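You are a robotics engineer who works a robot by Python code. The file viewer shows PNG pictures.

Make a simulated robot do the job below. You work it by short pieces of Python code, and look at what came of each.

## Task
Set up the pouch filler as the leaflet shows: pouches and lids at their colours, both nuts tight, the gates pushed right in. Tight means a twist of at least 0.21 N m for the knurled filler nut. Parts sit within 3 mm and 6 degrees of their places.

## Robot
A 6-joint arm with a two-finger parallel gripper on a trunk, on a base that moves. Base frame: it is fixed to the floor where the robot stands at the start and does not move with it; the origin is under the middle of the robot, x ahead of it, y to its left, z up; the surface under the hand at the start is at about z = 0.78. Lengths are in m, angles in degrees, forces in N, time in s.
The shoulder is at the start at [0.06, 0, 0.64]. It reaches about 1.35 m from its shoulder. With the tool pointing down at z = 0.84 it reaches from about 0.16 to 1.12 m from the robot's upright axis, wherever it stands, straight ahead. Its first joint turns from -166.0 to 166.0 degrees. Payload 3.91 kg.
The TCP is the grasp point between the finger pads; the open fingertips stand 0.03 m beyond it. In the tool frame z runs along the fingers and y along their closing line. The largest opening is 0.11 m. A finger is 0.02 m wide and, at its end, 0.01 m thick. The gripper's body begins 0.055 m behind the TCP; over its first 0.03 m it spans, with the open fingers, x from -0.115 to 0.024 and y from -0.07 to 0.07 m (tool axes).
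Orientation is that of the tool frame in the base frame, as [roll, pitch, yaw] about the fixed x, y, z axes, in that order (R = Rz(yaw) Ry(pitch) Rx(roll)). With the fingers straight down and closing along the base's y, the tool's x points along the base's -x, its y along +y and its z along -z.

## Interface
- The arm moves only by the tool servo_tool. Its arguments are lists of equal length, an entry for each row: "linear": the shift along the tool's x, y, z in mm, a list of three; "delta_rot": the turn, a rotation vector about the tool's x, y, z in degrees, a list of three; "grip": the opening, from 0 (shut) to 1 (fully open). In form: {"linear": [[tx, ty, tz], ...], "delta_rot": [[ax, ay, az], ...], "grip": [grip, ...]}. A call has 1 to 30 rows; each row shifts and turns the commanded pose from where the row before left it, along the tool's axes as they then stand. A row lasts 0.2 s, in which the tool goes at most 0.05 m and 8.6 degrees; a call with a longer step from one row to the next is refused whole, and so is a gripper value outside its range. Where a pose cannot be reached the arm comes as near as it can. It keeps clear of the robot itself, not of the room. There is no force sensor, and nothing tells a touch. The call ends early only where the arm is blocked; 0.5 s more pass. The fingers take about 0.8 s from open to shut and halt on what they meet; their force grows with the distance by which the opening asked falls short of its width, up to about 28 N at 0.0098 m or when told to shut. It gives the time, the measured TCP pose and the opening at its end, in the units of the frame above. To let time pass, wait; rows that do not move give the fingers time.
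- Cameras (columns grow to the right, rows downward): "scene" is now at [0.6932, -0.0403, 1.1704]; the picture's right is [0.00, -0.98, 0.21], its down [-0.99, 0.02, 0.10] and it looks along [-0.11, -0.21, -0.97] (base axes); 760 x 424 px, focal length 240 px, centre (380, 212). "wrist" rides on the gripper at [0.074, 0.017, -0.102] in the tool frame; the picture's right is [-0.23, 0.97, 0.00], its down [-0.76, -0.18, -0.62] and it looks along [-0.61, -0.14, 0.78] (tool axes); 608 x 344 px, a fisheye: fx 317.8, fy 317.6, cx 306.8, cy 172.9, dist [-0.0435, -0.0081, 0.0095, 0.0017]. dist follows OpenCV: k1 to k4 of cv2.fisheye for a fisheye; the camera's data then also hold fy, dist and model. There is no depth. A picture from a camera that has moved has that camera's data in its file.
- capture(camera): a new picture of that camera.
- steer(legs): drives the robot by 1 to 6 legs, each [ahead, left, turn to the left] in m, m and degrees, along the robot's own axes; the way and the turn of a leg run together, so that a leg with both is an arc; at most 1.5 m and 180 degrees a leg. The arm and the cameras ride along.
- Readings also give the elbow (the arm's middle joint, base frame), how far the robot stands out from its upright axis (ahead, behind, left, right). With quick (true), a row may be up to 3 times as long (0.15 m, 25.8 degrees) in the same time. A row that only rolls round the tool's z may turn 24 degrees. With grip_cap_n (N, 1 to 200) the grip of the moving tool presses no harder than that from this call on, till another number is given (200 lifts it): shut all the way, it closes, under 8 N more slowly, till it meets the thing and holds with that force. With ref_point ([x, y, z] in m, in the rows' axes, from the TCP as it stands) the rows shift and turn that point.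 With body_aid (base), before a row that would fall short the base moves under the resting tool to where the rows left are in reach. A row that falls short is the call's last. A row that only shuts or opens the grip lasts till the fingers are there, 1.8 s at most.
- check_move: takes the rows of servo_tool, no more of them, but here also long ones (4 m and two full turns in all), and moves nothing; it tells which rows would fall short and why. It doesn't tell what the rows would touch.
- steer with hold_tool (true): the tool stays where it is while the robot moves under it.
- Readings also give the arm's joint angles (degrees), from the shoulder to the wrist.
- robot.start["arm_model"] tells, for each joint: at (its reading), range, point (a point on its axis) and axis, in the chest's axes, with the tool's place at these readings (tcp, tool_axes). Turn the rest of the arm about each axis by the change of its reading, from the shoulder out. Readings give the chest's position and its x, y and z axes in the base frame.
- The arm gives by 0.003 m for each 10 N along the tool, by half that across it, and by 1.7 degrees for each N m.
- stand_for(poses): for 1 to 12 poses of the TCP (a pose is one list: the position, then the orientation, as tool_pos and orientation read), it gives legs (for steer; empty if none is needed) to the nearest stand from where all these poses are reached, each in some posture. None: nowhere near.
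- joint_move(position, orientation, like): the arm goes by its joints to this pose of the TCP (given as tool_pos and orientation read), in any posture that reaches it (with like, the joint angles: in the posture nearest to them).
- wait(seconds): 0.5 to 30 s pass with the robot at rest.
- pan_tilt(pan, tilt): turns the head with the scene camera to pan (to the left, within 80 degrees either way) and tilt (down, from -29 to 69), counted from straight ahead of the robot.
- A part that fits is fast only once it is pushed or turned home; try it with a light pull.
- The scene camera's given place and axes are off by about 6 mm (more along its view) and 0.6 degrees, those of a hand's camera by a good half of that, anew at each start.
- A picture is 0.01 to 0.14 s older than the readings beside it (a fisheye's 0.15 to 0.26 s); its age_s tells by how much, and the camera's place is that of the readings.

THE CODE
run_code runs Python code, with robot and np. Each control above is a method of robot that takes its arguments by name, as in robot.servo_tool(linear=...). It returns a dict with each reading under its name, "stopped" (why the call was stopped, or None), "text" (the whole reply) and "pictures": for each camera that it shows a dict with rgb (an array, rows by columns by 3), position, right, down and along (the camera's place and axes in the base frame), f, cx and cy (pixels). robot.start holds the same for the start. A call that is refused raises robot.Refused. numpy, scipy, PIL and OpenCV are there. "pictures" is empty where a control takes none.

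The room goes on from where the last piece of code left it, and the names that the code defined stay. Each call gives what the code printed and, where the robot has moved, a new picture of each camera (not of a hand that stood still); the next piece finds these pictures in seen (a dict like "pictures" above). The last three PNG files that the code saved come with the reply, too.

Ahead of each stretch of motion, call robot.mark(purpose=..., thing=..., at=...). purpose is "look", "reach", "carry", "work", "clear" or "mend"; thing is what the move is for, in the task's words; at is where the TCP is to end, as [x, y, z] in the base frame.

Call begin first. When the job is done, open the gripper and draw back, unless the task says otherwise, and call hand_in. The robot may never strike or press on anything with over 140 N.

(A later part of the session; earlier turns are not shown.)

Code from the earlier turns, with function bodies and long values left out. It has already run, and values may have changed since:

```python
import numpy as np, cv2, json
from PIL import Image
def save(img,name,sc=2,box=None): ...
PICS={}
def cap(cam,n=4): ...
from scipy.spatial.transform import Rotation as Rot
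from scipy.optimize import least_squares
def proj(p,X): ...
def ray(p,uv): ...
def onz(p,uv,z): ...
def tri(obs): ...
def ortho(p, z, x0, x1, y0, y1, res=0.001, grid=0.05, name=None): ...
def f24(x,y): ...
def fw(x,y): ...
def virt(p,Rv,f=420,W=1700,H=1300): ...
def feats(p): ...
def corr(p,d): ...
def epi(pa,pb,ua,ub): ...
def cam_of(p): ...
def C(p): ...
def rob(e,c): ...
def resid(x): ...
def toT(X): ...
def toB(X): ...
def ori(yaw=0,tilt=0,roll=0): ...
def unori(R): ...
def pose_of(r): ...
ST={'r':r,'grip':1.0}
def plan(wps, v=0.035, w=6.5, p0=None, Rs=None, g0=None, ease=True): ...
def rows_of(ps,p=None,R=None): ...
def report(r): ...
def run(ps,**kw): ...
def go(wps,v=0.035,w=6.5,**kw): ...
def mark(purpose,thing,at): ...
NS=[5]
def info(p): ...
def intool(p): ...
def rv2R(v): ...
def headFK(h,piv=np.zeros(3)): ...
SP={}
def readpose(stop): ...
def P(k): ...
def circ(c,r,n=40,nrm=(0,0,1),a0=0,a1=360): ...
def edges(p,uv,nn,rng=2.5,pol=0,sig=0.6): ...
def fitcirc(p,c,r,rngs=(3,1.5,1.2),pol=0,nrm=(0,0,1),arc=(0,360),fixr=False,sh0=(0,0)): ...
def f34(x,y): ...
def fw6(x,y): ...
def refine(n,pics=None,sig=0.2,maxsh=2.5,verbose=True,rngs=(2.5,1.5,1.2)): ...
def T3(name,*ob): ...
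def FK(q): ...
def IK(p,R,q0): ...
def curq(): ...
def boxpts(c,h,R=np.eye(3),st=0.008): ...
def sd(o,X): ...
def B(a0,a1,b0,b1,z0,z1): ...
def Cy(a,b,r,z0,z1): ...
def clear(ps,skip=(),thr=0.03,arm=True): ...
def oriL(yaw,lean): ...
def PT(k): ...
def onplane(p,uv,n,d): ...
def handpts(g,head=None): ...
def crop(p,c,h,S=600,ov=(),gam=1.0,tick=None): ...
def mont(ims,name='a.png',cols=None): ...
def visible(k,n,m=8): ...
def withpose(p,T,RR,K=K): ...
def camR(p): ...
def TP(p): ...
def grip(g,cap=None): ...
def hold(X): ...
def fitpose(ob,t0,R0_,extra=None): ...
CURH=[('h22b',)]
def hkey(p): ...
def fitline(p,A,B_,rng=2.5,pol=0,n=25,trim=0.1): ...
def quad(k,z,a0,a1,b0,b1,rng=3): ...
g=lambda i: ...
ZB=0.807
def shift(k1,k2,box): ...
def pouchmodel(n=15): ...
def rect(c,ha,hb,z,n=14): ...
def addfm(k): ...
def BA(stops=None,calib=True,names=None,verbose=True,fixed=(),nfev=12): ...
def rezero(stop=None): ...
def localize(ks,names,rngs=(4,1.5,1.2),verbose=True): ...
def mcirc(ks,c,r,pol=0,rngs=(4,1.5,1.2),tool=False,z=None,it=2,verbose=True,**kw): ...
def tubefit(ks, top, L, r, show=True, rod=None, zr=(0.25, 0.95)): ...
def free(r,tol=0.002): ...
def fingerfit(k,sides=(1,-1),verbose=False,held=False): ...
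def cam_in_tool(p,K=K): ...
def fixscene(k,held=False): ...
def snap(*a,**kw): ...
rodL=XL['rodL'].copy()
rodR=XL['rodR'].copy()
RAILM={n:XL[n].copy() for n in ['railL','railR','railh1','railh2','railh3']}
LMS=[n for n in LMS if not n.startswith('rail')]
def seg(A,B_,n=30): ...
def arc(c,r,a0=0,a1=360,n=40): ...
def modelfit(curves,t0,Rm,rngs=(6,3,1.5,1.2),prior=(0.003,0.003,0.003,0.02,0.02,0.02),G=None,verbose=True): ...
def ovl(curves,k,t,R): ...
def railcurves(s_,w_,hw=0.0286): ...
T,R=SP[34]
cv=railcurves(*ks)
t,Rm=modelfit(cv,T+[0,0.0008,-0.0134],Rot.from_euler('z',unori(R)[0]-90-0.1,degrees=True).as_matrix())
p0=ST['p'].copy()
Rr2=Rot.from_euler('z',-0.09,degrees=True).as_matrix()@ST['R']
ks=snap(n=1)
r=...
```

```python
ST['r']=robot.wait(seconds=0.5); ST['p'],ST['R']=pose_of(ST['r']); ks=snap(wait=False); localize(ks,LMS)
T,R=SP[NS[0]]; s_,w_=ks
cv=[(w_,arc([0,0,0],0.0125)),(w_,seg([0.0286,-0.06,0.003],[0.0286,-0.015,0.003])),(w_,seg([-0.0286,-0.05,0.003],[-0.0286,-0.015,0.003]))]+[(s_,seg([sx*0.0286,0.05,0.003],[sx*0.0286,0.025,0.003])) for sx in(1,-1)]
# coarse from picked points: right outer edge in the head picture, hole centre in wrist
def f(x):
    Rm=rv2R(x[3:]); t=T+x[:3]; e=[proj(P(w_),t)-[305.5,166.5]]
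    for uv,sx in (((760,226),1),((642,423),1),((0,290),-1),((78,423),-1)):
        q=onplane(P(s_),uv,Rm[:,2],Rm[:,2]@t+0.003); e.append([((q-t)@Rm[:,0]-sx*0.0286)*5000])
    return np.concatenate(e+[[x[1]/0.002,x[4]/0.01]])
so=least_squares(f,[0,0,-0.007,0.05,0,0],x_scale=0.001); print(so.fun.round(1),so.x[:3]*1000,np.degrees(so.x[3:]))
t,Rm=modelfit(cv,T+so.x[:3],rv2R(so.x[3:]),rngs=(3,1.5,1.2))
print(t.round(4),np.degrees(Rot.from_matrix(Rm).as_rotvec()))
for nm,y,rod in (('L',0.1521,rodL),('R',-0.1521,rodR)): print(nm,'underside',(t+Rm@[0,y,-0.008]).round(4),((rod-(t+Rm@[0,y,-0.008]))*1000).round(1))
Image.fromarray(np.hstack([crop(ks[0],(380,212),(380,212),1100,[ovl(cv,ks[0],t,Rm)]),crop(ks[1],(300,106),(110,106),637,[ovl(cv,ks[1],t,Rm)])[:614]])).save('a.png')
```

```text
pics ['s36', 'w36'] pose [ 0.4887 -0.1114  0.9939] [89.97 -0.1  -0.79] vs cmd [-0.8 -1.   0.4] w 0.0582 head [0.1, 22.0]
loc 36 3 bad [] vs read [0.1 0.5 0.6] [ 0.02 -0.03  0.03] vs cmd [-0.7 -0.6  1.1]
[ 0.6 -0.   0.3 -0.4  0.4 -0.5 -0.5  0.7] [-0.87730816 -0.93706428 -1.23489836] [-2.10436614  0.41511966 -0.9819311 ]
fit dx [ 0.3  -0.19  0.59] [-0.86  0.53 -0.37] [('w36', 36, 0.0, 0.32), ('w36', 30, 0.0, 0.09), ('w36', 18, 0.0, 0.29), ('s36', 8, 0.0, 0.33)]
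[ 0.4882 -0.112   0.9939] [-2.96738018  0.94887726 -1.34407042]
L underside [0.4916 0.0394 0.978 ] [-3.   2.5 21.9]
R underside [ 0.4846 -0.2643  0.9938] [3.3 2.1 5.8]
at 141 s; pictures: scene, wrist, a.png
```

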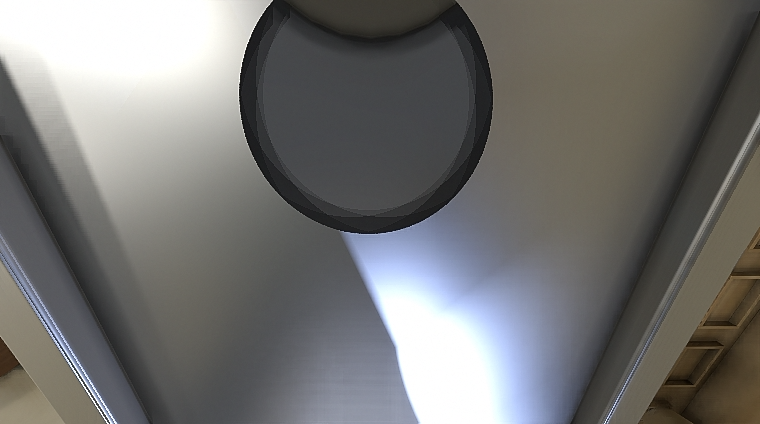

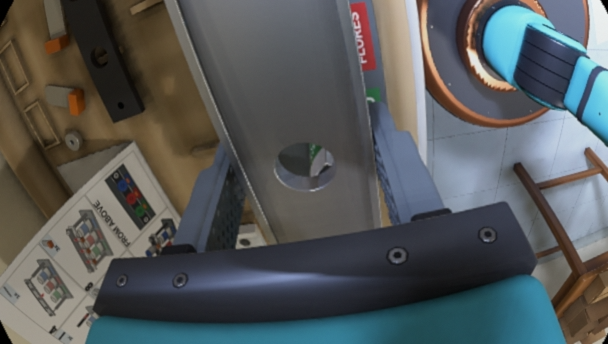

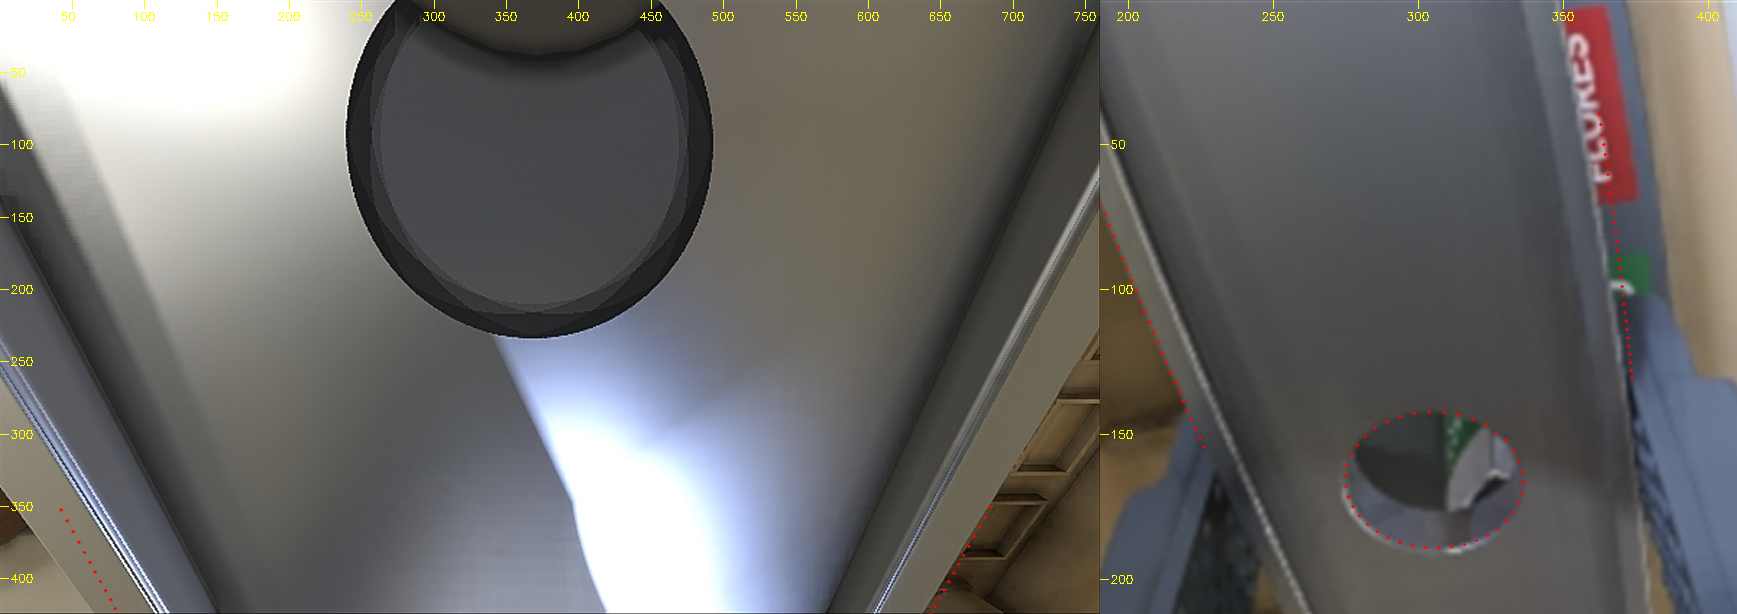

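```python
T34,R34=SP[34]; 
t34,Rm34=modelfit(railcurves('s34','w34'),T34+[0,0.0005,-0.0134],Rot.from_euler('z',unori(R34)[0]-90-0.1,degrees=True).as_matrix(),verbose=False)
hp=(t34-T34)@R34; hR=R34.T@Rm34
def posex(x): return T+R@(hp+[x[0],0,x[1]]),R@rv2R([0,x[2],0])@hR
def f(x):
    t,Rm=posex(x); e=[proj(P(w_),t)-[305.5,166.5]]
    for k,uv,sx in ((s_,(760,226),1),(s_,(642,423),1),(w_,(352.5,0),-1),(w_,(369,106),-1)):
        q=onplane(P(k),uv,Rm[:,2],Rm[:,2]@t+0.003); e.append([((q-t)@Rm[:,0]-sx*0.0286)*(5000 if k==s_ else 2000)])
    return np.concatenate(e)
so=least_squares(f,[0,-0.007,0.0],x_scale=0.001); print(so.fun.round(1),so.x[:2]*1000,np.degrees(so.x[2]))
t,Rm=posex(so.x); print(t.round(4),np.degrees(Rot.from_matrix(Rm).as_rotvec()))
for nm,y,rod in (('L',0.1521,rodL),('R',-0.1521,rodR)): print(nm,'underside',(t+Rm@[0,y,-0.008]).round(4),((rod-(t+Rm@[0,y,-0.008]))*1000).round(1))
mark('look','silver rail',ST['p'])
ST['r']=robot.pan_tilt(pan=22,tilt=-25); CURH[0]=('h37',); ks=snap(); save(PICS[ks[0]]['rgb'],'a.png',2)
```

```text
[-0.2  0.1  0.3 -0.3 -1.9 -0.7] [  0.24247266 -10.89286358] 1.2672199520240925
[ 0.4885 -0.111   0.9921] [-1.57317824 -1.35010412 -0.05226879]
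L underside [0.4889 0.0408 0.9799] [-0.3  1.  20. ]
R underside [ 0.4885 -0.2632  0.9883] [-0.6  1.  11.3]
pics ['s37', 'w37'] pose [ 0.4887 -0.1114  0.994 ] [89.96 -0.09 -0.76] vs cmd [-0.8 -1.1  0.5] w 0.0582 head [22.0, -24.9]
at 144 s; pictures: scene, wrist, a.png
```

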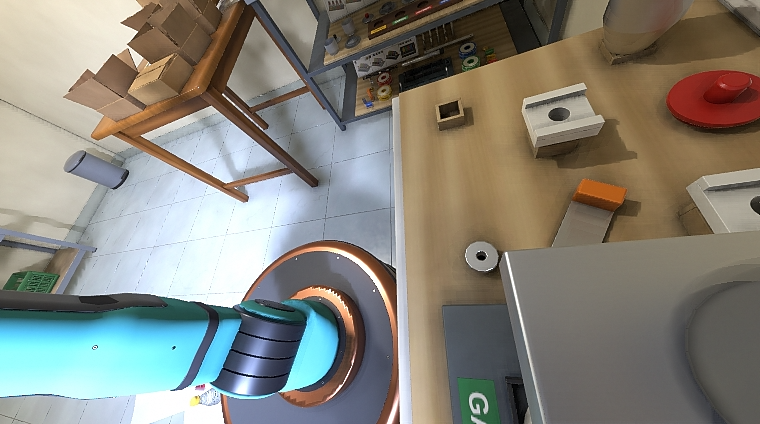

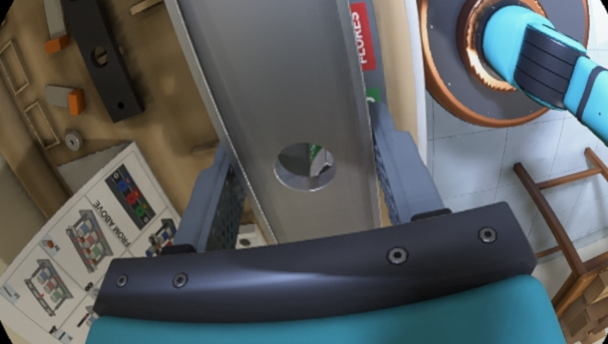

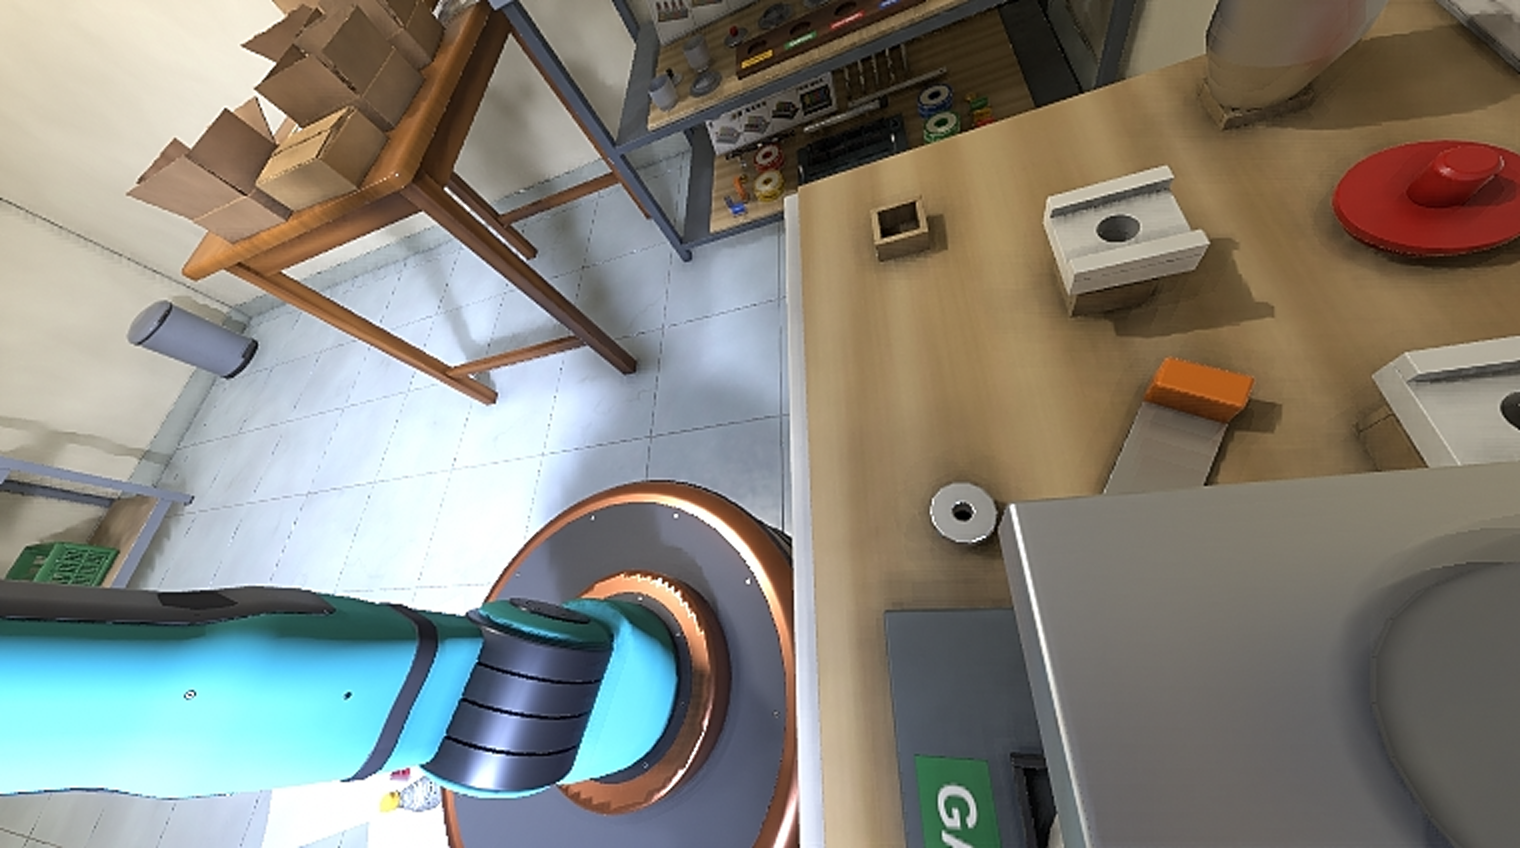

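```python
localize(ks,LMS)
p=P('s37'); T,R=SP[37]
for z in (0.986,0.988,0.990,0.992,0.994): print(z,onz(p,np.array([[506.5,252],[700,235.5],[545,423]]),z).round(4).tolist())
print('base corner',onz(p,np.array([443,305]),ZB).round(4), 'before',onz(P('s29'),np.array([345,120]),ZB).round(4),onz(P('s26'),np.array([310,318]),ZB).round(4))
def rodprofile(k,rod,zs):
    p=P(k); out=[]
    for z in zs:
        c=np.array([rod[0],rod[1],z]); v=p['position']-c; v[2]=0; v/=np.linalg.norm(v); u=np.cross([0,0,1],v); rr=[]
        for s_ in (1,-1):
            X=c+s_*0.0037*u+np.linspace(-0.001,0.001,5)[:,None]*[0,0,1]; uv=proj(p,X); nn=proj(p,X+s_*u*0.001)-uv; sc=np.linalg.norm(nn,axis=1); off,st=edges(p,uv,nn/sc[:,None],2.5); rr.append(3.7+np.median(off/sc))
        out.append((z,round(float(np.mean(rr)),2)))
    print(k,out)
rodprofile('s32',rodR,[0.997,0.994,0.99,0.986,0.982,0.978,0.974,0.97]); rodprofile('s26',rodL,[0.997,0.994,0.99,0.986,0.982,0.978,0.974,0.97,0.95,0.93])
mont([crop('s32',rodR-[0,0,0.018],45,600,[np.array([rodR-[0,0,0.005*i]+[0.0037,0,0] for i in range(8)])]),crop('w32',rodR-[0,0,0.018],30,600,[np.array([rodR-[0,0,0.005*i]-[0.0037,0,0] for i in range(8)])]),crop('w29',(305,195),50,600)],'a.png')
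```

```text
loc 37 5 bad [] vs read [0.1 0.6 0.6] [ 0.01 -0.03  0.02] vs cmd [-0.7 -0.5  1.1]
0.986 [[0.4615, 0.0602, 0.986], [0.4894, 0.0601, 0.986], [0.4614, 0.0338, 0.986]]
0.988 [[0.4612, 0.0597, 0.988], [0.4881, 0.0596, 0.988], [0.4611, 0.0343, 0.988]]
0.99 [[0.4609, 0.0591, 0.99], [0.4867, 0.0591, 0.99], [0.4609, 0.0348, 0.99]]
0.992 [[0.4607, 0.0586, 0.992], [0.4854, 0.0586, 0.992], [0.4606, 0.0353, 0.992]]
0.994 [[0.4604, 0.0581, 0.994], [0.4841, 0.0581, 0.994], [0.4604, 0.0358, 0.994]]
base corner [0.4256 0.0637 0.807 ] before [0.5525 0.0632 0.807 ] [0.4236 0.063  0.807 ]
s32 [(0.997, 3.87), (0.994, 3.98), (0.99, 3.91), (0.986, 3.94), (0.982, 4.03), (0.978, 3.88), (0.974, 3.98), (0.97, 4.17)]
s26 [(0.997, 3.91), (0.994, 3.93), (0.99, 3.96), (0.986, 3.91), (0.982, 3.93), (0.978, 3.8), (0.974, 3.93), (0.97, 3.95), (0.95, 3.88), (0.93, 4.26)]
at 144 s; pictures: a.png
```

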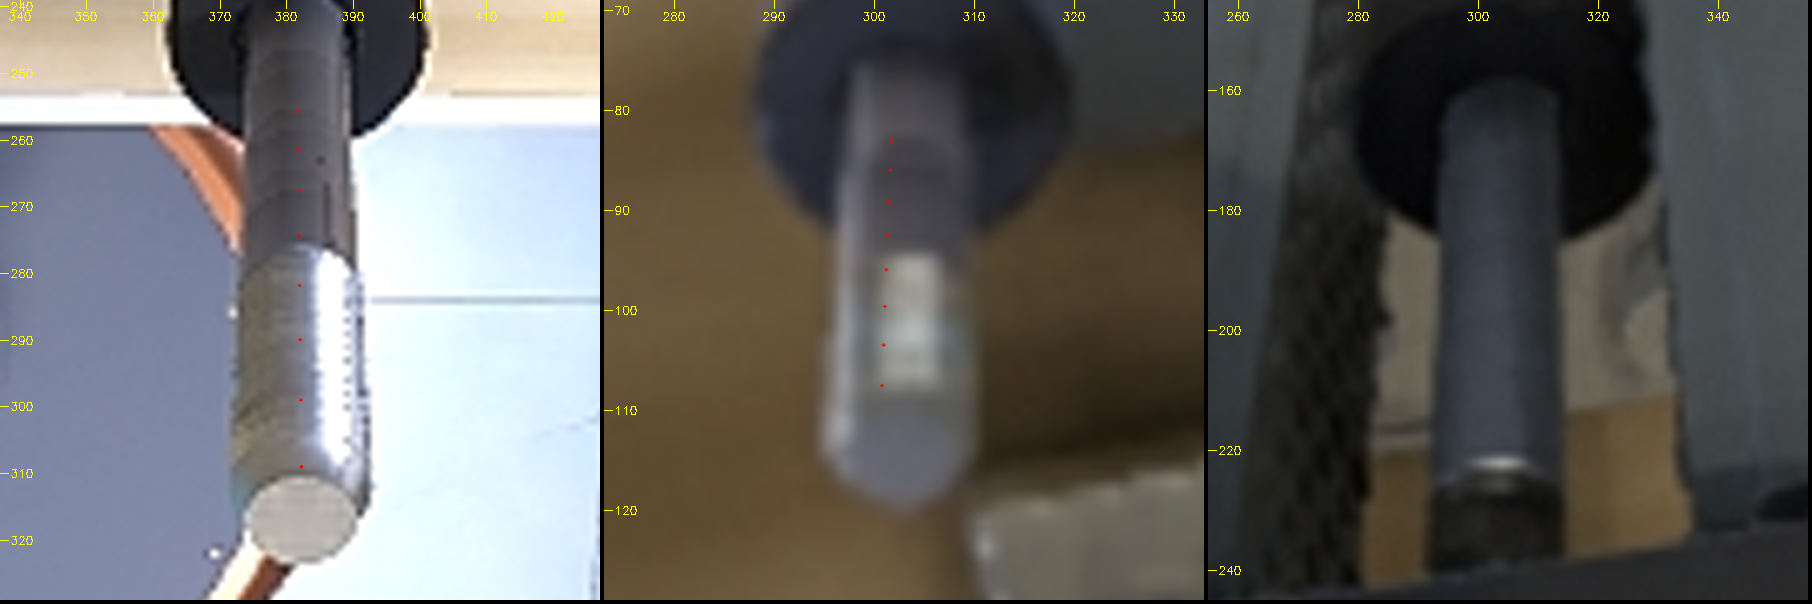

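```python
SP[36]=SP[37]
cv=[('w37',arc([0,0,0],0.0124)),('w37',seg([0.0286,-0.06,0.003],[0.0286,-0.018,0.003])),('w37',seg([-0.0286,-0.05,0.003],[-0.0286,-0.015,0.003])),('s36',seg([0.0286,0.047,0.003],[0.0286,0.03,0.003])),
 ('s37',seg([-0.026,0.170,0],[0.002,0.170,0])),('s37',seg([-0.0286,0.168,-0.008],[-0.0286,0.145,-0.008])),('s37',seg([-0.0283,0.168,0],[-0.0283,0.148,0]))]
t,Rm=modelfit(cv,[0.4887,-0.111,0.992],rv2R(np.radians([-0.3,-0.8,-0.1])),rngs=(8,4,2,1.2))
print(t.round(4),np.degrees(Rot.from_matrix(Rm).as_rotvec()))
for nm,y,rod in (('L',0.1521,rodL),('R',-0.1521,rodR)): print(nm,'underside',(t+Rm@[0,y,-0.008]).round(4),((rod-(t+Rm@[0,y,-0.008]))*1000).round(1))
bs=t+arc([0,0.1521,0],0.011)[0]@Rm.T; bt=t+arc([0,0.1521,0.016],0.011)[0]@Rm.T
mont([crop('s37',(620,325),(140,100),840,[ovl(cv,'s37',t,Rm),bs,bt]),crop('w37',(300,106),(140,100),840,[ovl(cv,'w37',t,Rm)])],'a.png')
```

```text
fit dx [-0.26  2.26 -2.07] [-1.67 -7.57 -0.24] [('w37', 22, 0.0, 0.35), ('w37', 30, 0.1, 0.17), ('w37', 28, -0.0, 0.18), ('s36', 6, 0.0, 0.23), ('s37', 20, -0.1, 0.39), ('s37', 30, -0.4, 0.38), ('s37', 30, 0.3, 0.26)]
[ 0.4884 -0.1087  0.9899] [-1.9644109  -8.37229552 -0.34333977]
L underside [0.4909 0.043  0.9769] [-2.3 -1.1 23. ]
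R underside [ 0.4883 -0.261   0.9872] [-0.4 -1.2 12.5]
at 144 s; pictures: a.png
```

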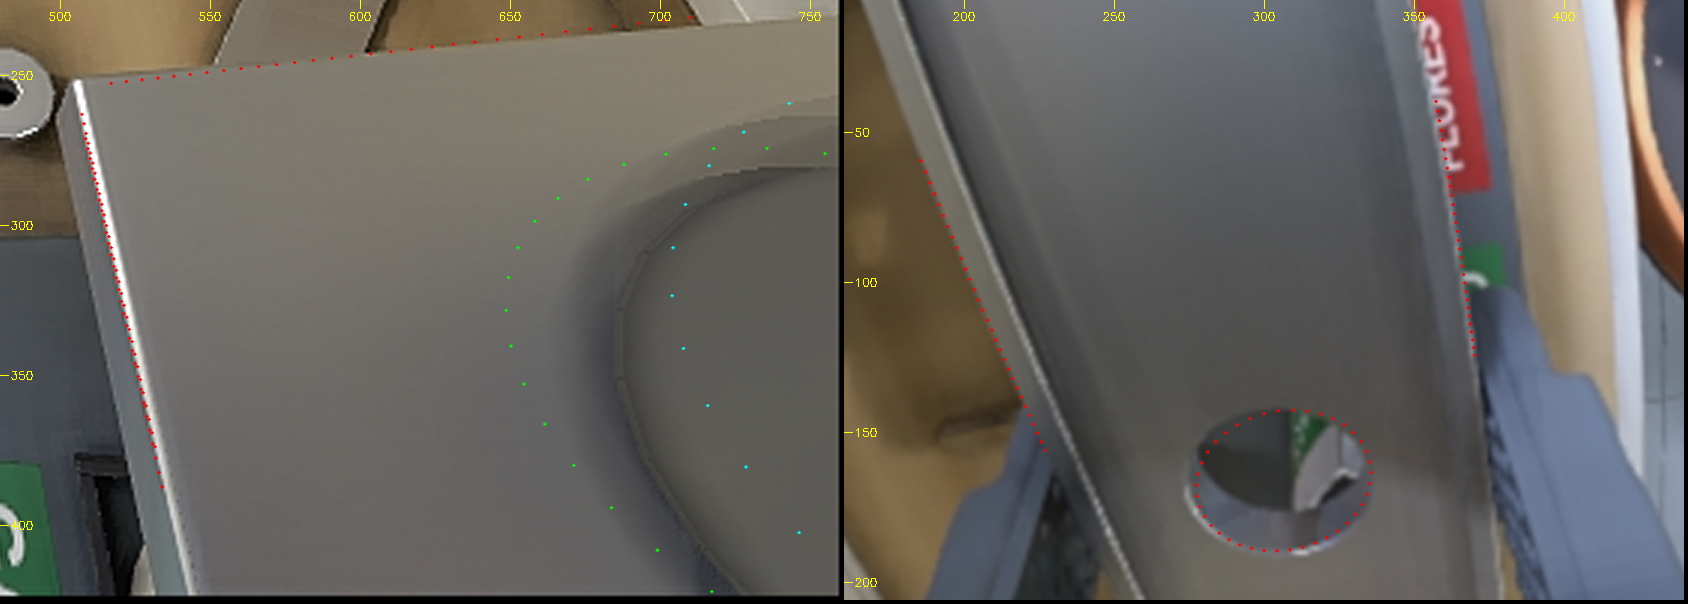

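```python
def linedist(k,uv,A,B_):
    a,b=proj(P(k),A),proj(P(k),B_)
    X=np.linspace(A,B_,60); u=proj(P(k),X); i=np.clip(np.argmin(np.linalg.norm(u-uv,axis=1)),1,58); d=u[i+1]-u[i-1]; d/=np.linalg.norm(d); return (np.array(uv)-u[i])@[d[1],-d[0]]
def f(x):
    t=x[:3]; Rm=rv2R(x[3:6]); W=lambda q:t+Rm@np.array(q); hw=0.0286; hl=0.170
    e=list(proj(P('s37'),W([-hw,hl,0]))-[505,251.3])+list(proj(P('s37'),W([-hw,hl,-0.008]))-[498.7,264])
    e+=[linedist('s37',(544,423),W([-hw,hl,0]),W([-hw,0.13,0])),linedist('s37',(533,423),W([-hw,hl,-0.008]),W([-hw,0.13,-0.008])),linedist('s37',(750,230.7),W([-hw,hl,0]),W([0.01,hl,0]))]
    e+=[linedist('s36',uv,W([hw,0.06,0.003]),W([hw,0.02,0.003])) for uv in((760,226),(642,423))]
    e+=list((proj(P('w37'),t)-[305.3,166.3])*3)+[3*linedist('w37',uv,W([-hw,-0.09,0.003]),W([-hw,0,0.003])) for uv in((351.5,10),(369.5,110))]+[3*linedist('w37',uv,W([hw,-0.09,0.003]),W([hw,0,0.003])) for uv in((185,60),(224,145))]
    return np.array(e)
so=least_squares(f,[0.4887,-0.111,0.992,0,0,0],x_scale=0.001); print(so.fun.round(1)); t=so.x[:3]; Rm=rv2R(so.x[3:]); print(t.round(4),np.degrees(so.x[3:]).round(2))
for nm,y,rod in (('L',0.1521,rodL),('R',-0.1521,rodR)): print(nm,'underside',(t+Rm@[0,y,-0.008]).round(4),((rod-(t+Rm@[0,y,-0.008]))*1000).round(1))
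print('boss base pts',((onz(P('s37'),np.array([[685,335],[750,281],[714,410]]),(t+Rm@[0,0.152,0])[2])-(t+Rm@[0,0.1521,0]))*1000).round(1))
```

```text
[-1.2  0.9  1.5 -1.2  2.2 -1.   2.1 -1.   1.8 -0.3  2.6 -0.7  2.  -4.2
  4.6]
[ 0.4885 -0.111   0.9927] [-1.03  1.08 -0.2 ]
L underside [0.4889 0.041  0.982 ] [-0.3  0.9 18. ]
R underside [ 0.4878 -0.2632  0.9874] [ 0.1  0.9 12.2]
boss base pts [[-9.2  4.9  0. ]
 [-0.2 11.4  0. ]
 [-9.8 -3.2  0. ]]
at 144 s; pictures: none, as the robot has not moved
```

```python
ST['p'],ST['R']=SP[37][0].copy(),SP[37][1].copy()
p0=ST['p'].copy(); Rr2=ori(89.97,-0.1,-0.3)
mark('mend','silver rail',[0.4883,-0.1102,0.957])
run(plan([(p0+[0,0.0004,0.002],Rr2,0,0.002),(p0+[0,0.001,0.002],Rr2,0,0.002)],ease=False)); ks=snap(); localize(ks,LMS)
print('rail in hand',shift('s37',ks[0],(490,240,560,300)),'world',shift('s37',ks[0],(455,235,497,280)))
```

```text
t=144.3 tcp [ 0.4894 -0.1105  0.9961] ypr [90.  -0.2 -0.8] err_mm [ 0.6 -0.7 -0.5] w 0.0582 J [31.3, -14.5, 0.0, 111.7, 0.1, 82.0, -106.4] 
pics ['s38', 'w38'] pose [ 0.4888 -0.1107  0.9965] [89.96 -0.14 -0.7 ] vs cmd [-0.  -0.9 -0.1] w 0.0582 head [22.0, -24.9]
loc 38 5 bad [] vs read [-0.   0.4  0.4] [ 0.01 -0.01  0.01] vs cmd [-0.  -0.5  0.3]
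rail in hand (array([-0.04,  0.85], dtype=float32), 0.996) world (array([0.46, 0.91], dtype=float32), 0.974)
at 145 s; pictures: scene, wrist
```

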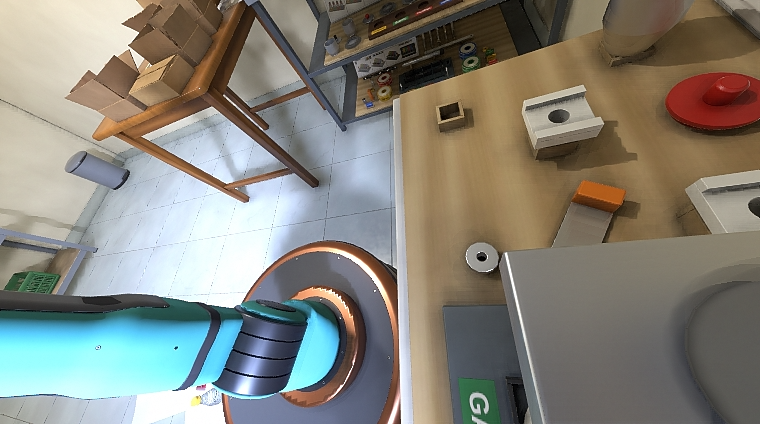

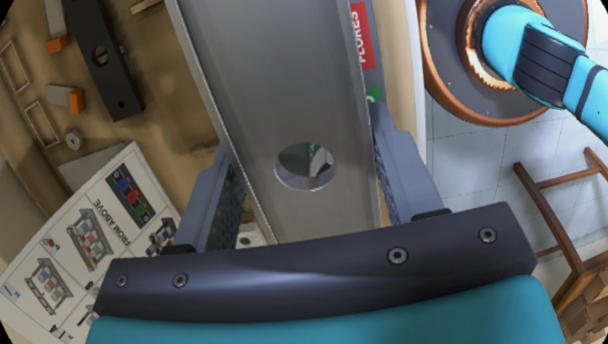

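```python
Rr2=ori(89.97,-0.1,0.0); p1=p0+[-0.0001,0.0015,0.002]
run(plan([(p1,Rr2,0,0.002),(p1-[0,0,0.007],Rr2,0,0.0018)],ease=False)); ks=snap(); localize(ks,LMS)
print('rail in hand',shift('s38',ks[0],(490,240,560,300)),shift('w38',ks[1],(270,135,345,200)))
```

```text
t=146.2 tcp [ 0.4902 -0.109   0.99  ] ypr [89.9 -0.1 -0.3] err_mm [1.5 0.3 0.4] w 0.0582 J [31.1, -14.3, 0.0, 112.3, 0.0, 81.8, -106.1] 
pics ['s39', 'w39'] pose [ 0.489  -0.1103  0.9899] [ 8.988e+01 -8.000e-02 -1.800e-01] vs cmd [ 0.3 -1.   0.3] w 0.0582 head [22.0, -24.9]
loc 39 4 bad [] vs read [-0.5  0.5  0.3] [ 0.01 -0.    0.01] vs cmd [-0.1 -0.5  0.7]
rail in hand (array([-0.32,  0.67], dtype=float32), 0.905) (array([0.09, 0.99], dtype=float32), 0.909)
at 147 s; pictures: scene, wrist
```

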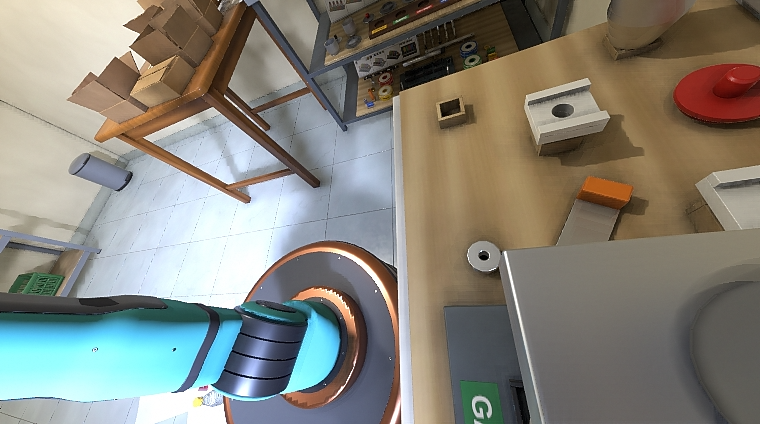

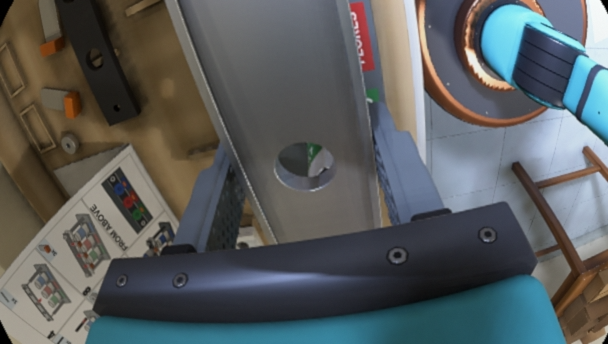

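```python
rc0=(RAILM['railL']+RAILM['railR'])/2; rc0[2]=RAILM['railh2'][2]; Rr0=Rot.from_euler('z',-0.04,degrees=True).as_matrix()
def meas(k,A,B_,dirn,t=rc0,Rm=Rr0,rng=2.5):
    X,Tn=seg(A,B_,24); p=P(k); uv=proj(p,t+X@Rm.T); ut=proj(p,t+(X+Tn*1e-4)@Rm.T)-uv; nn=np.stack([ut[:,1],-ut[:,0]],-1); nn/=np.linalg.norm(nn,axis=1,keepdims=True)
    sc=np.sum((proj(p,t+(X+np.array(dirn)*1e-3)@Rm.T)-uv)*nn,1); off,st=edges(p,uv,nn,rng); return round(float(np.median(off/sc)),2)
print('left end',[meas(k,[-0.024,0.170,0],[0.024,0.170,0],[0,1,0]) for k in('s25','s26','s28','s22')],meas('s11',[-0.026,0.170,0],[-0.005,0.170,0],[0,1,0]))
print('right end',[meas(k,[-0.024,-0.170,0],[0.024,-0.170,0],[0,-1,0]) for k in('s31','s32','s30')])
print('back ridge',[meas(k,[0.0286,-0.1,0.003],[0.0286,0.1,0.003],[1,0,0]) for k in('s22','s25')],[meas('s33',[s_*0.0286,-0.02,0.003],[s_*0.0286,0.08,0.003],[s_,0,0]) for s_ in (1,-1)])
print('front bottom',[meas(k,[-0.0286,-0.1,-0.008],[-0.0286,0.1,-0.008],[0,0,-1]) for k in('s22','s25','s19')])
print('boss',fitcirc(P('s25'),RAILM['railL'],0.011)['r'],fitcirc(P('s11'),RAILM['railL'],0.011)['r'])
mont([crop('s37',(620,325),(140,100),900,gam=0.8),crop('s39',(620,325),(140,100),900,gam=0.8)],'a.png')
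```

```text
left end [0.03, -0.18, 0.15, 0.03] -0.09
right end [0.11, 0.09, 0.38]
back ridge [0.38, 0.41] [0.36, 0.23]
front bottom [1.61, 1.71, 1.32]
boss 0.011024672613378583 0.011131874837413748
at 147 s; pictures: a.png
```

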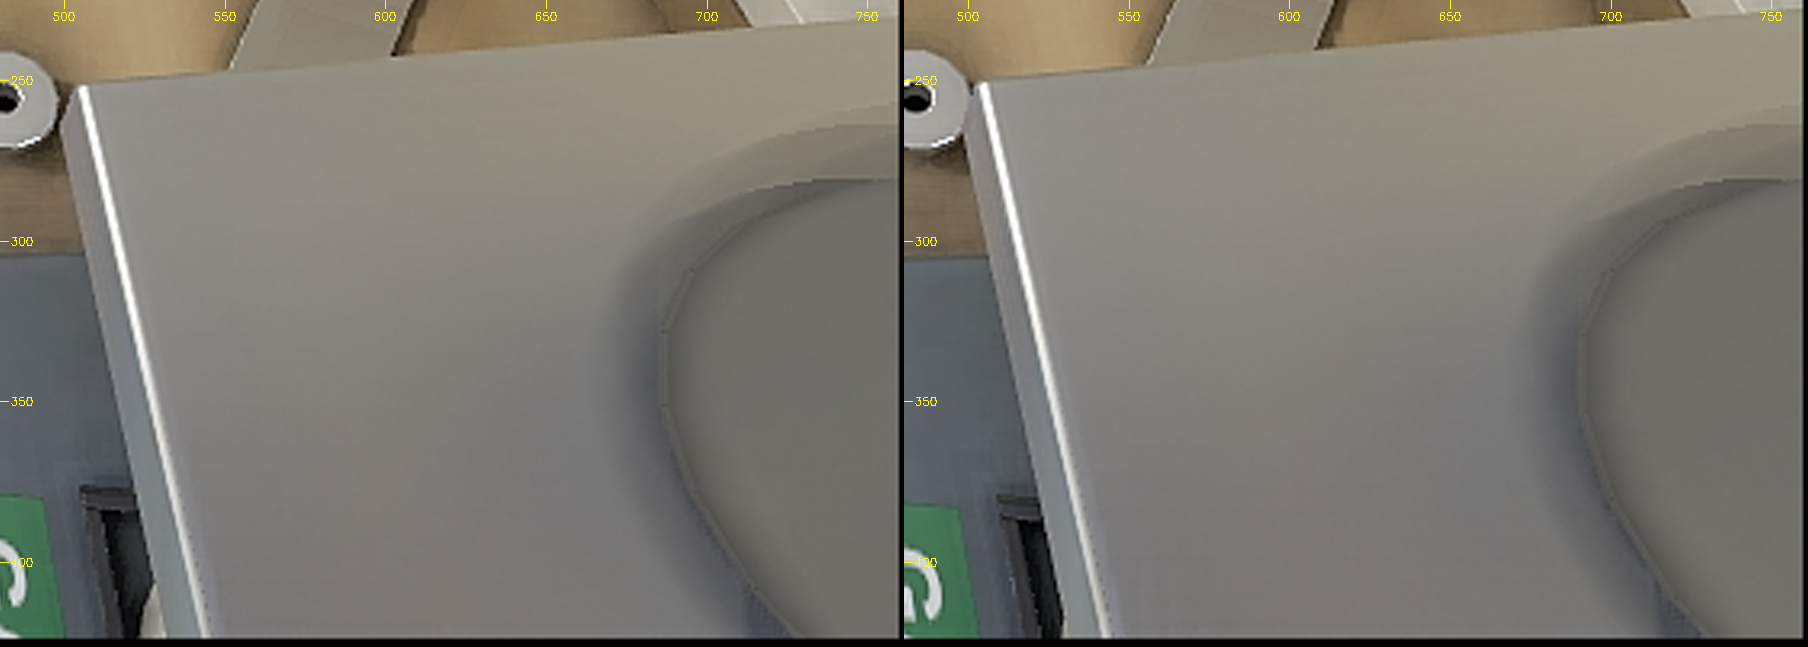

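```python
p1=ST['p'].copy()
run(plan([(p1+[0,0,-0.006],Rr2,0,0.002)],ease=False)); ks=snap(); localize(ks,LMS)
print('rail in hand',shift('s39',ks[0],(660,290,720,400)),shift('w39',ks[1],(270,135,345,200)))
```

```text
t=147.6 tcp [ 0.4884 -0.1109  0.9839] ypr [90.  -0.1 -0.3] err_mm [-0.3 -1.6  0.3] w 0.0582 J [31.1, -14.3, 0.0, 112.8, -0.1, 81.2, -106.1] 
pics ['s40', 'w40'] pose [ 0.4886 -0.1102  0.9844] [89.92 -0.11 -0.23] vs cmd [-0.2 -0.9  0.8] w 0.0578 head [22.0, -24.9]
loc 40 4 bad [] vs read [-0.1  0.4  0.3] [ 0.01 -0.01 -0.01] vs cmd [-0.3 -0.5  1.1]
rail in hand (array([4.42, 0.61], dtype=float32), 0.937) (array([0.57, 0.6 ], dtype=float32), 0.945)
at 148 s; pictures: scene, wrist
```

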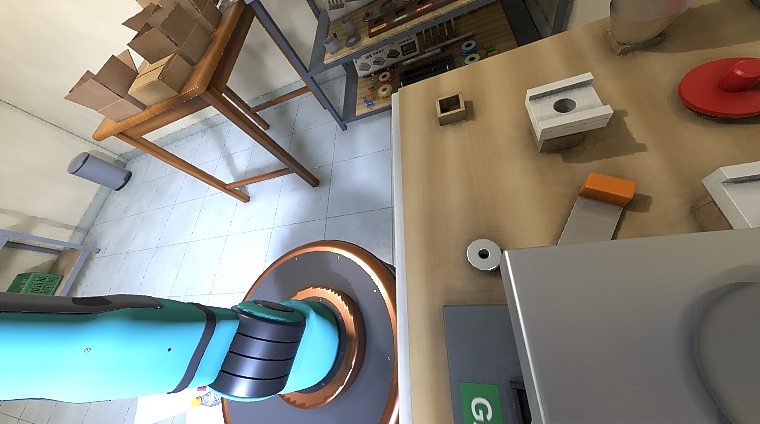

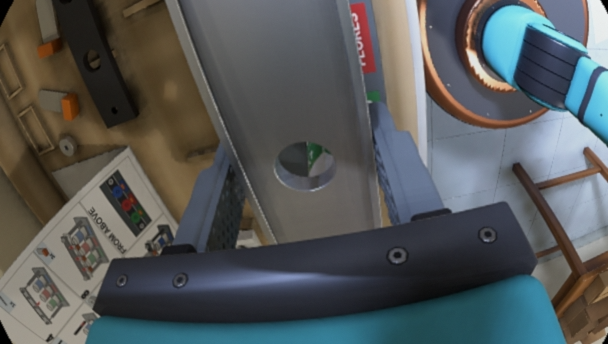

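```python
ST['r']=robot.pan_tilt(pan=0,tilt=22); CURH[0]=('h22c',)
mark('carry','silver rail',[0.4883,-0.1102,0.958])
p1=ST['p'].copy()
r=run(plan([(p1+[0,0,-0.012],Rr2,0,0.003)],ease=False))
if free(r,0.0028): r=run(plan([(p1+[0,0,-0.0255],Rr2,0,0.003)],ease=False))
ks=snap(); localize(ks,LMS)
print('rail in hand',shift('w40',ks[1],(270,135,345,200)))
```

```text
t=150.7 tcp [ 0.4887 -0.109   0.9828] ypr [90.  -0.2 -0.3] err_mm [-0.   0.3 11.2] w 0.0578 J [31.0, -14.2, 0.0, 113.0, -0.1, 81.0, -106.1] 
pics ['s41', 'w41'] pose [ 0.4889 -0.1101  0.9824] [89.93 -0.18 -0.33] vs cmd [ 0.2 -0.8 10.8] w 0.0579 head [0.1, 22.0]
loc 41 2 bad [] vs read [0.1 0.4 0.2] [ 0.01 -0.01  0.02] vs cmd [ 0.3 -0.4 10.9]
rail in hand (array([-0.27,  2.25], dtype=float32), 0.946)
at 151 s; pictures: scene, wrist
```

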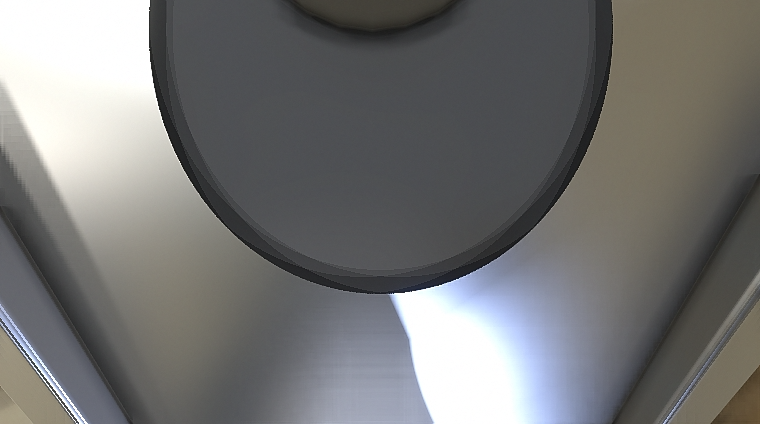

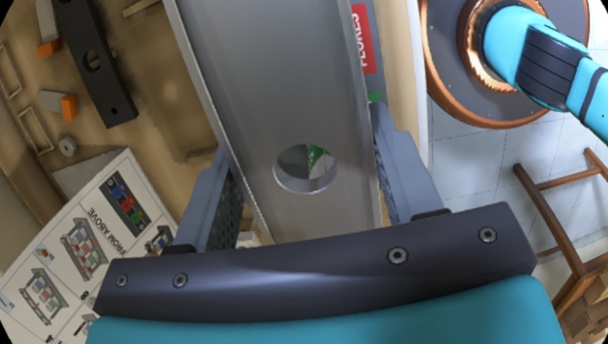

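```python
mark('mend','silver rail',ST['p']+[0,0,0.0125])
run(plan([(ST['p']+[0,0,0.0125],Rr2,0,0.006)],ease=False)); ks=snap(); localize(ks,LMS)
hw=0.029
def cvL(i): 
    s_,w_='s%d'%i,'w%d'%i
    return [(w_,arc([0,0,0],0.0124,180,360,24)),(w_,seg([hw,-0.06,0.003],[hw,-0.018,0.003])),(w_,seg([-hw,-0.05,0.003],[-hw,-0.015,0.003])),
     (s_,seg([-0.026,0.170,0],[0.002,0.170,0])),(s_,seg([-hw,0.166,-0.0096],[-hw,0.135,-0.0096])),(s_,arc([0,0.1521,0],0.011,150,225,20))]
def manual(i,c,bl,e750,bb):
    s_,w_='s%d'%i,'w%d'%i
    def f(x):
        t=x[:3]; Rm=rv2R(x[3:6]); W=lambda q:t+Rm@np.array(q)
        e=list(proj(P(s_),W([-hw+0.0003,0.170,0]))-c)+[linedist(s_,(bb,423),W([-hw,0.17,-0.0096]),W([-hw,0.12,-0.0096])),linedist(s_,(750,e750),W([-hw,0.17,0]),W([0.01,0.17,0]))]
        e+=[proj(P(s_),t+arc([0,0.1521,0],0.011,120,260,80)[0]@Rm.T)[:,0].min()-bl]
        e+=list((proj(P(w_),t)-[305.3,166.3])*2)+[x[4]/0.01]
        return np.array(e)
    so=least_squares(f,[0.4887,-0.111,SP[i][0][2]-0.002,0,0,0],x_scale=0.001); return so.x[:3],rv2R(so.x[3:])
t,Rm=manual(37,(505.7,251.8),685,230.7,533); hp=(t-SP[37][0])@SP[37][1]; hR=SP[37][1].T@Rm
for i in (37,38,39,40):
    T,R=SP[i]; t,Rm=modelfit(cvL(i),T+R@hp,R@hR,rngs=(4,2.5,1.5,1.2),prior=(0.001,0.001,0.002,0.01,0.005,0.005)); hp=(t-T)@R; hR=R.T@Rm
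    print(i,t.round(4),np.degrees(Rot.from_matrix(Rm).as_rotvec()).round(2),[(nm,((rod-(t+Rm@[0,y,0]))*1000).round(2).tolist()) for nm,y,rod in (('L',0.1521,rodL),('R',-0.1521,rodR))])
mont([crop('s40',(620,325),(140,100),840,[ovl(cvL(40),'s40',t,Rm)]),crop('w40',(300,106),(140,100),840,[ovl(cvL(40),'w40',t,Rm)])],'a.png')
```

```text
t=152.1 tcp [ 0.4889 -0.1091  0.9829] ypr [90.  -0.   0.1] err_mm [ 0.2  0.2 -1.2] w 0.0579 J [31.0, -14.2, 0.0, 113.0, -0.1, 81.1, -106.1] 
pics ['s42', 'w42'] pose [ 0.4894 -0.1103  0.9832] [ 8.997e+01 -8.000e-02 -2.000e-02] vs cmd [ 0.7 -1.  -0.9] w 0.0579 head [0.1, 22.0]
loc 42 2 bad [] vs read [0.  0.3 0.2] [ 0.01 -0.02  0.01] vs cmd [ 0.8 -0.7 -0.7]
fit dx [ 0.37 -0.15 -0.38] [0.48 0.16 0.28] [('w37', 11, -0.6, 0.63), ('w37', 30, -0.0, 0.1), ('w37', 28, 0.0, 0.24), ('s37', 30, -0.1, 0.33), ('s37', 21, 0.0, 0.1), ('s37', 13, -0.1, 0.6)]
37 [ 0.4888 -0.1112  0.9918] [-0.04  0.13 -0.03] [('L', [-0.35, 0.96, 8.25]), ('R', [-0.81, 1.01, 7.73])]
fit dx [ 0.04  0.04 -0.12] [-0.05  0.09  0.01] [('w38', 10, -0.7, 0.73), ('w38', 30, -0.0, 0.1), ('w38', 26, 0.0, 0.19), ('s38', 29, -0.0, 0.31), ('s38', 21, 0.0, 0.13), ('s38', 13, 0.1, 0.48)]
38 [ 0.4888 -0.1106  0.9939] [-0.14  0.3  -0.04] [('L', [-0.37, 0.4, 6.36]), ('R', [-0.78, 0.46, 5.34])]
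fit dx [-0.04  0.09  0.21] [0.22 0.3  0.02] [('w39', 21, -0.6, 0.57), ('w39', 30, -0.1, 0.12), ('w39', 27, 0.1, 0.19), ('s39', 27, 0.0, 0.15), ('s39', 21, 0.1, 0.11), ('s39', 12, -0.1, 0.46)]
39 [ 0.4886 -0.1101  0.9876] [ 0.15  1.13 -0.09] [('L', [-0.25, -0.14, 11.98]), ('R', [-0.39, -0.09, 12.46])]
fit dx [ 0.02  0.23 -0.05] [-0.18  0.11 -0.09] [('w40', 24, -0.3, 0.28), ('w40', 30, -0.1, 0.1), ('w40', 27, 0.1, 0.17), ('s40', 26, 0.1, 0.14), ('s40', 21, 0.0, 0.1), ('s40', 7, -0.7, 0.67)]
40 [ 0.4885 -0.1098  0.9819] [-0.06  1.19 -0.17] [('L', [-0.33, -0.36, 18.15]), ('R', [-0.08, -0.3, 17.52])]
at 153 s; pictures: scene, wrist, a.png
```

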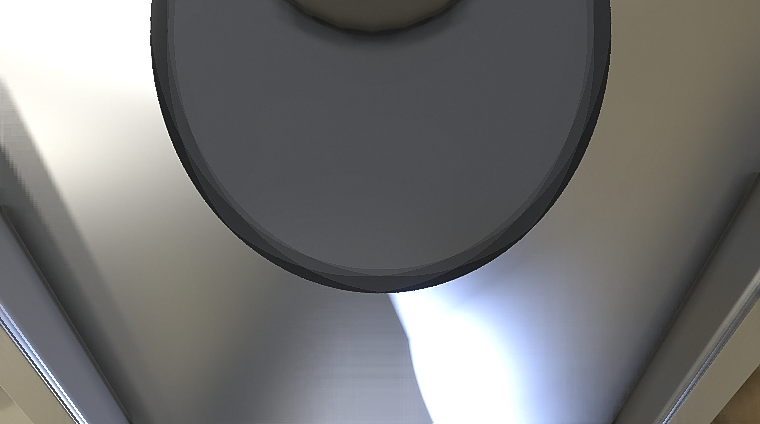

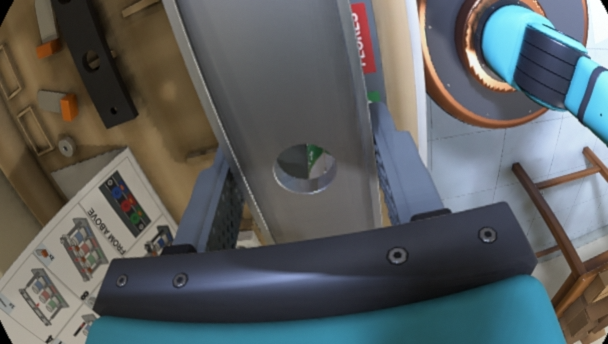

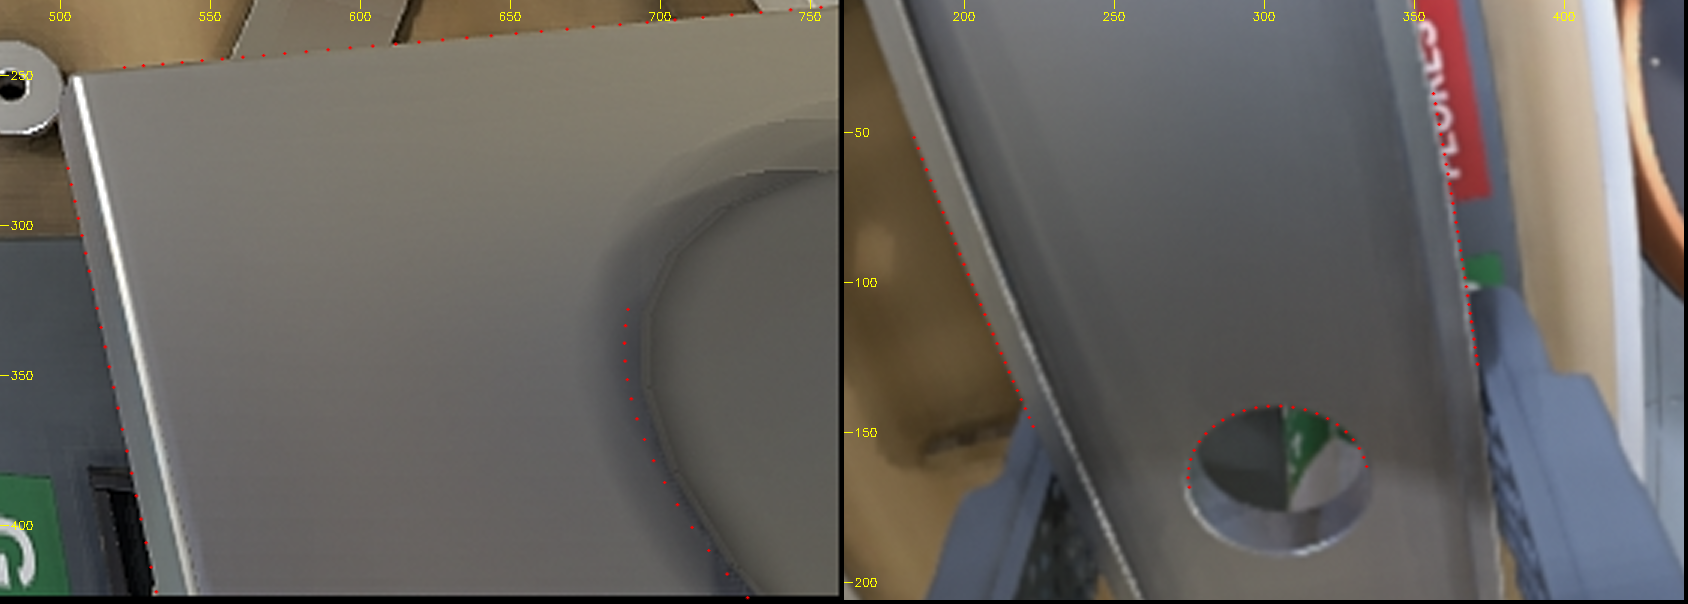

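```python
Rr3=ori(89.97,-0.1,-0.5)
def peck(a,b,R,zc,dn=0.003,up=0.002):
    run(plan([([a,b,zc+up],R,0,0.002),([a,b,zc-dn],R,0,0.002)],ease=False)); ks=snap(n=2); localize(ks,LMS); T,R_=SP[NS[0]]; print('  at',T.round(4),unori(R_).round(2)); return T
T=peck(0.4883,-0.1096,Rr3,0.9828,0.004)
```

```text
t=153.9 tcp [ 0.4894 -0.1086  0.9797] ypr [89.9 -0.6 -0.5] err_mm [1.1 1.  0.9] w 0.0579 J [30.9, -14.4, 0.0, 113.3, -0.4, 80.4, -106.0] 
pics ['s43', 'w43'] pose [ 0.489  -0.1101  0.9795] [89.97 -0.59 -0.49] vs cmd [ 0.7 -0.5  0.7] w 0.0579 head [0.1, 22.0]
loc 43 2 bad [] vs read [0.2 0.3 0.4] [ 0.01 -0.02  0.01] vs cmd [ 0.9 -0.2  1.1]
  at [ 0.4892 -0.1098  0.9799] [89.98 -0.58 -0.52]
at 154 s; pictures: scene, wrist
```

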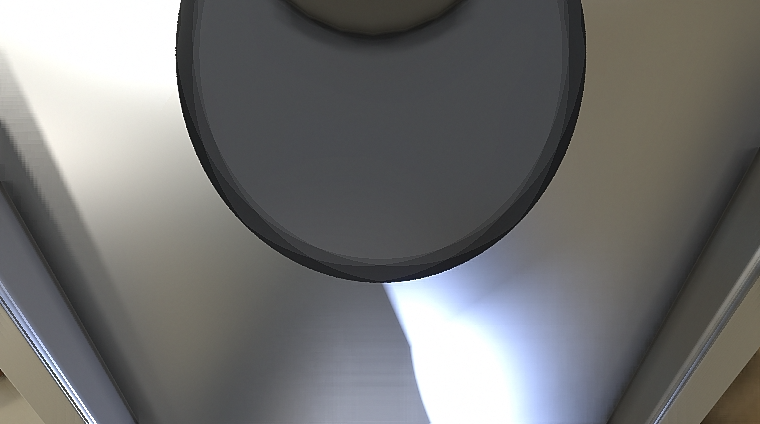

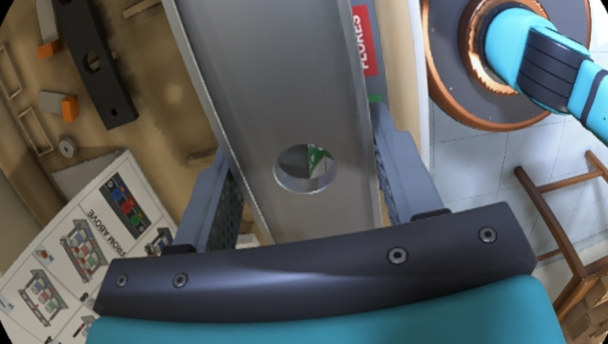

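```python
c0=np.array([0.4889,-0.1098,ST['p'][2]])
ps=[(c0+[0.0012*np.cos(t_),0.0012*np.sin(t_),-0.0015*i/10],Rr3,0) for i,t_ in enumerate(np.radians(np.linspace(90,-270,10)))]+[(c0+[0,0,-0.002],Rr3,0),(c0+[0,0,-0.004],Rr3,0)]
run(ps); ks=snap(n=2); localize(ks,LMS); T,R_=SP[NS[0]]; print('  at',T.round(4),unori(R_).round(2))
```

```text
t=157.2 tcp [ 0.4899 -0.1106  0.9757] ypr [90.  -0.1 -0.3] err_mm [ 1.  -0.8  0.9] w 0.0579 J [31.3, -14.2, 0.0, 113.7, 0.1, 80.1, -106.4] 
pics ['s44', 'w44'] pose [ 0.4895 -0.1112  0.9753] [ 8.999e+01 -5.000e-02 -3.300e-01] vs cmd [ 0.6 -1.4  0.5] w 0.0579 head [0.1, 22.0]
loc 44 2 bad [] vs read [-0.1  0.5  0.2] [ 0.01 -0.01  0.02] vs cmd [ 0.6 -0.9  0.7]
  at [ 0.4895 -0.1107  0.9755] [ 9.001e+01 -3.000e-02 -3.400e-01]
at 158 s; pictures: scene, wrist
```

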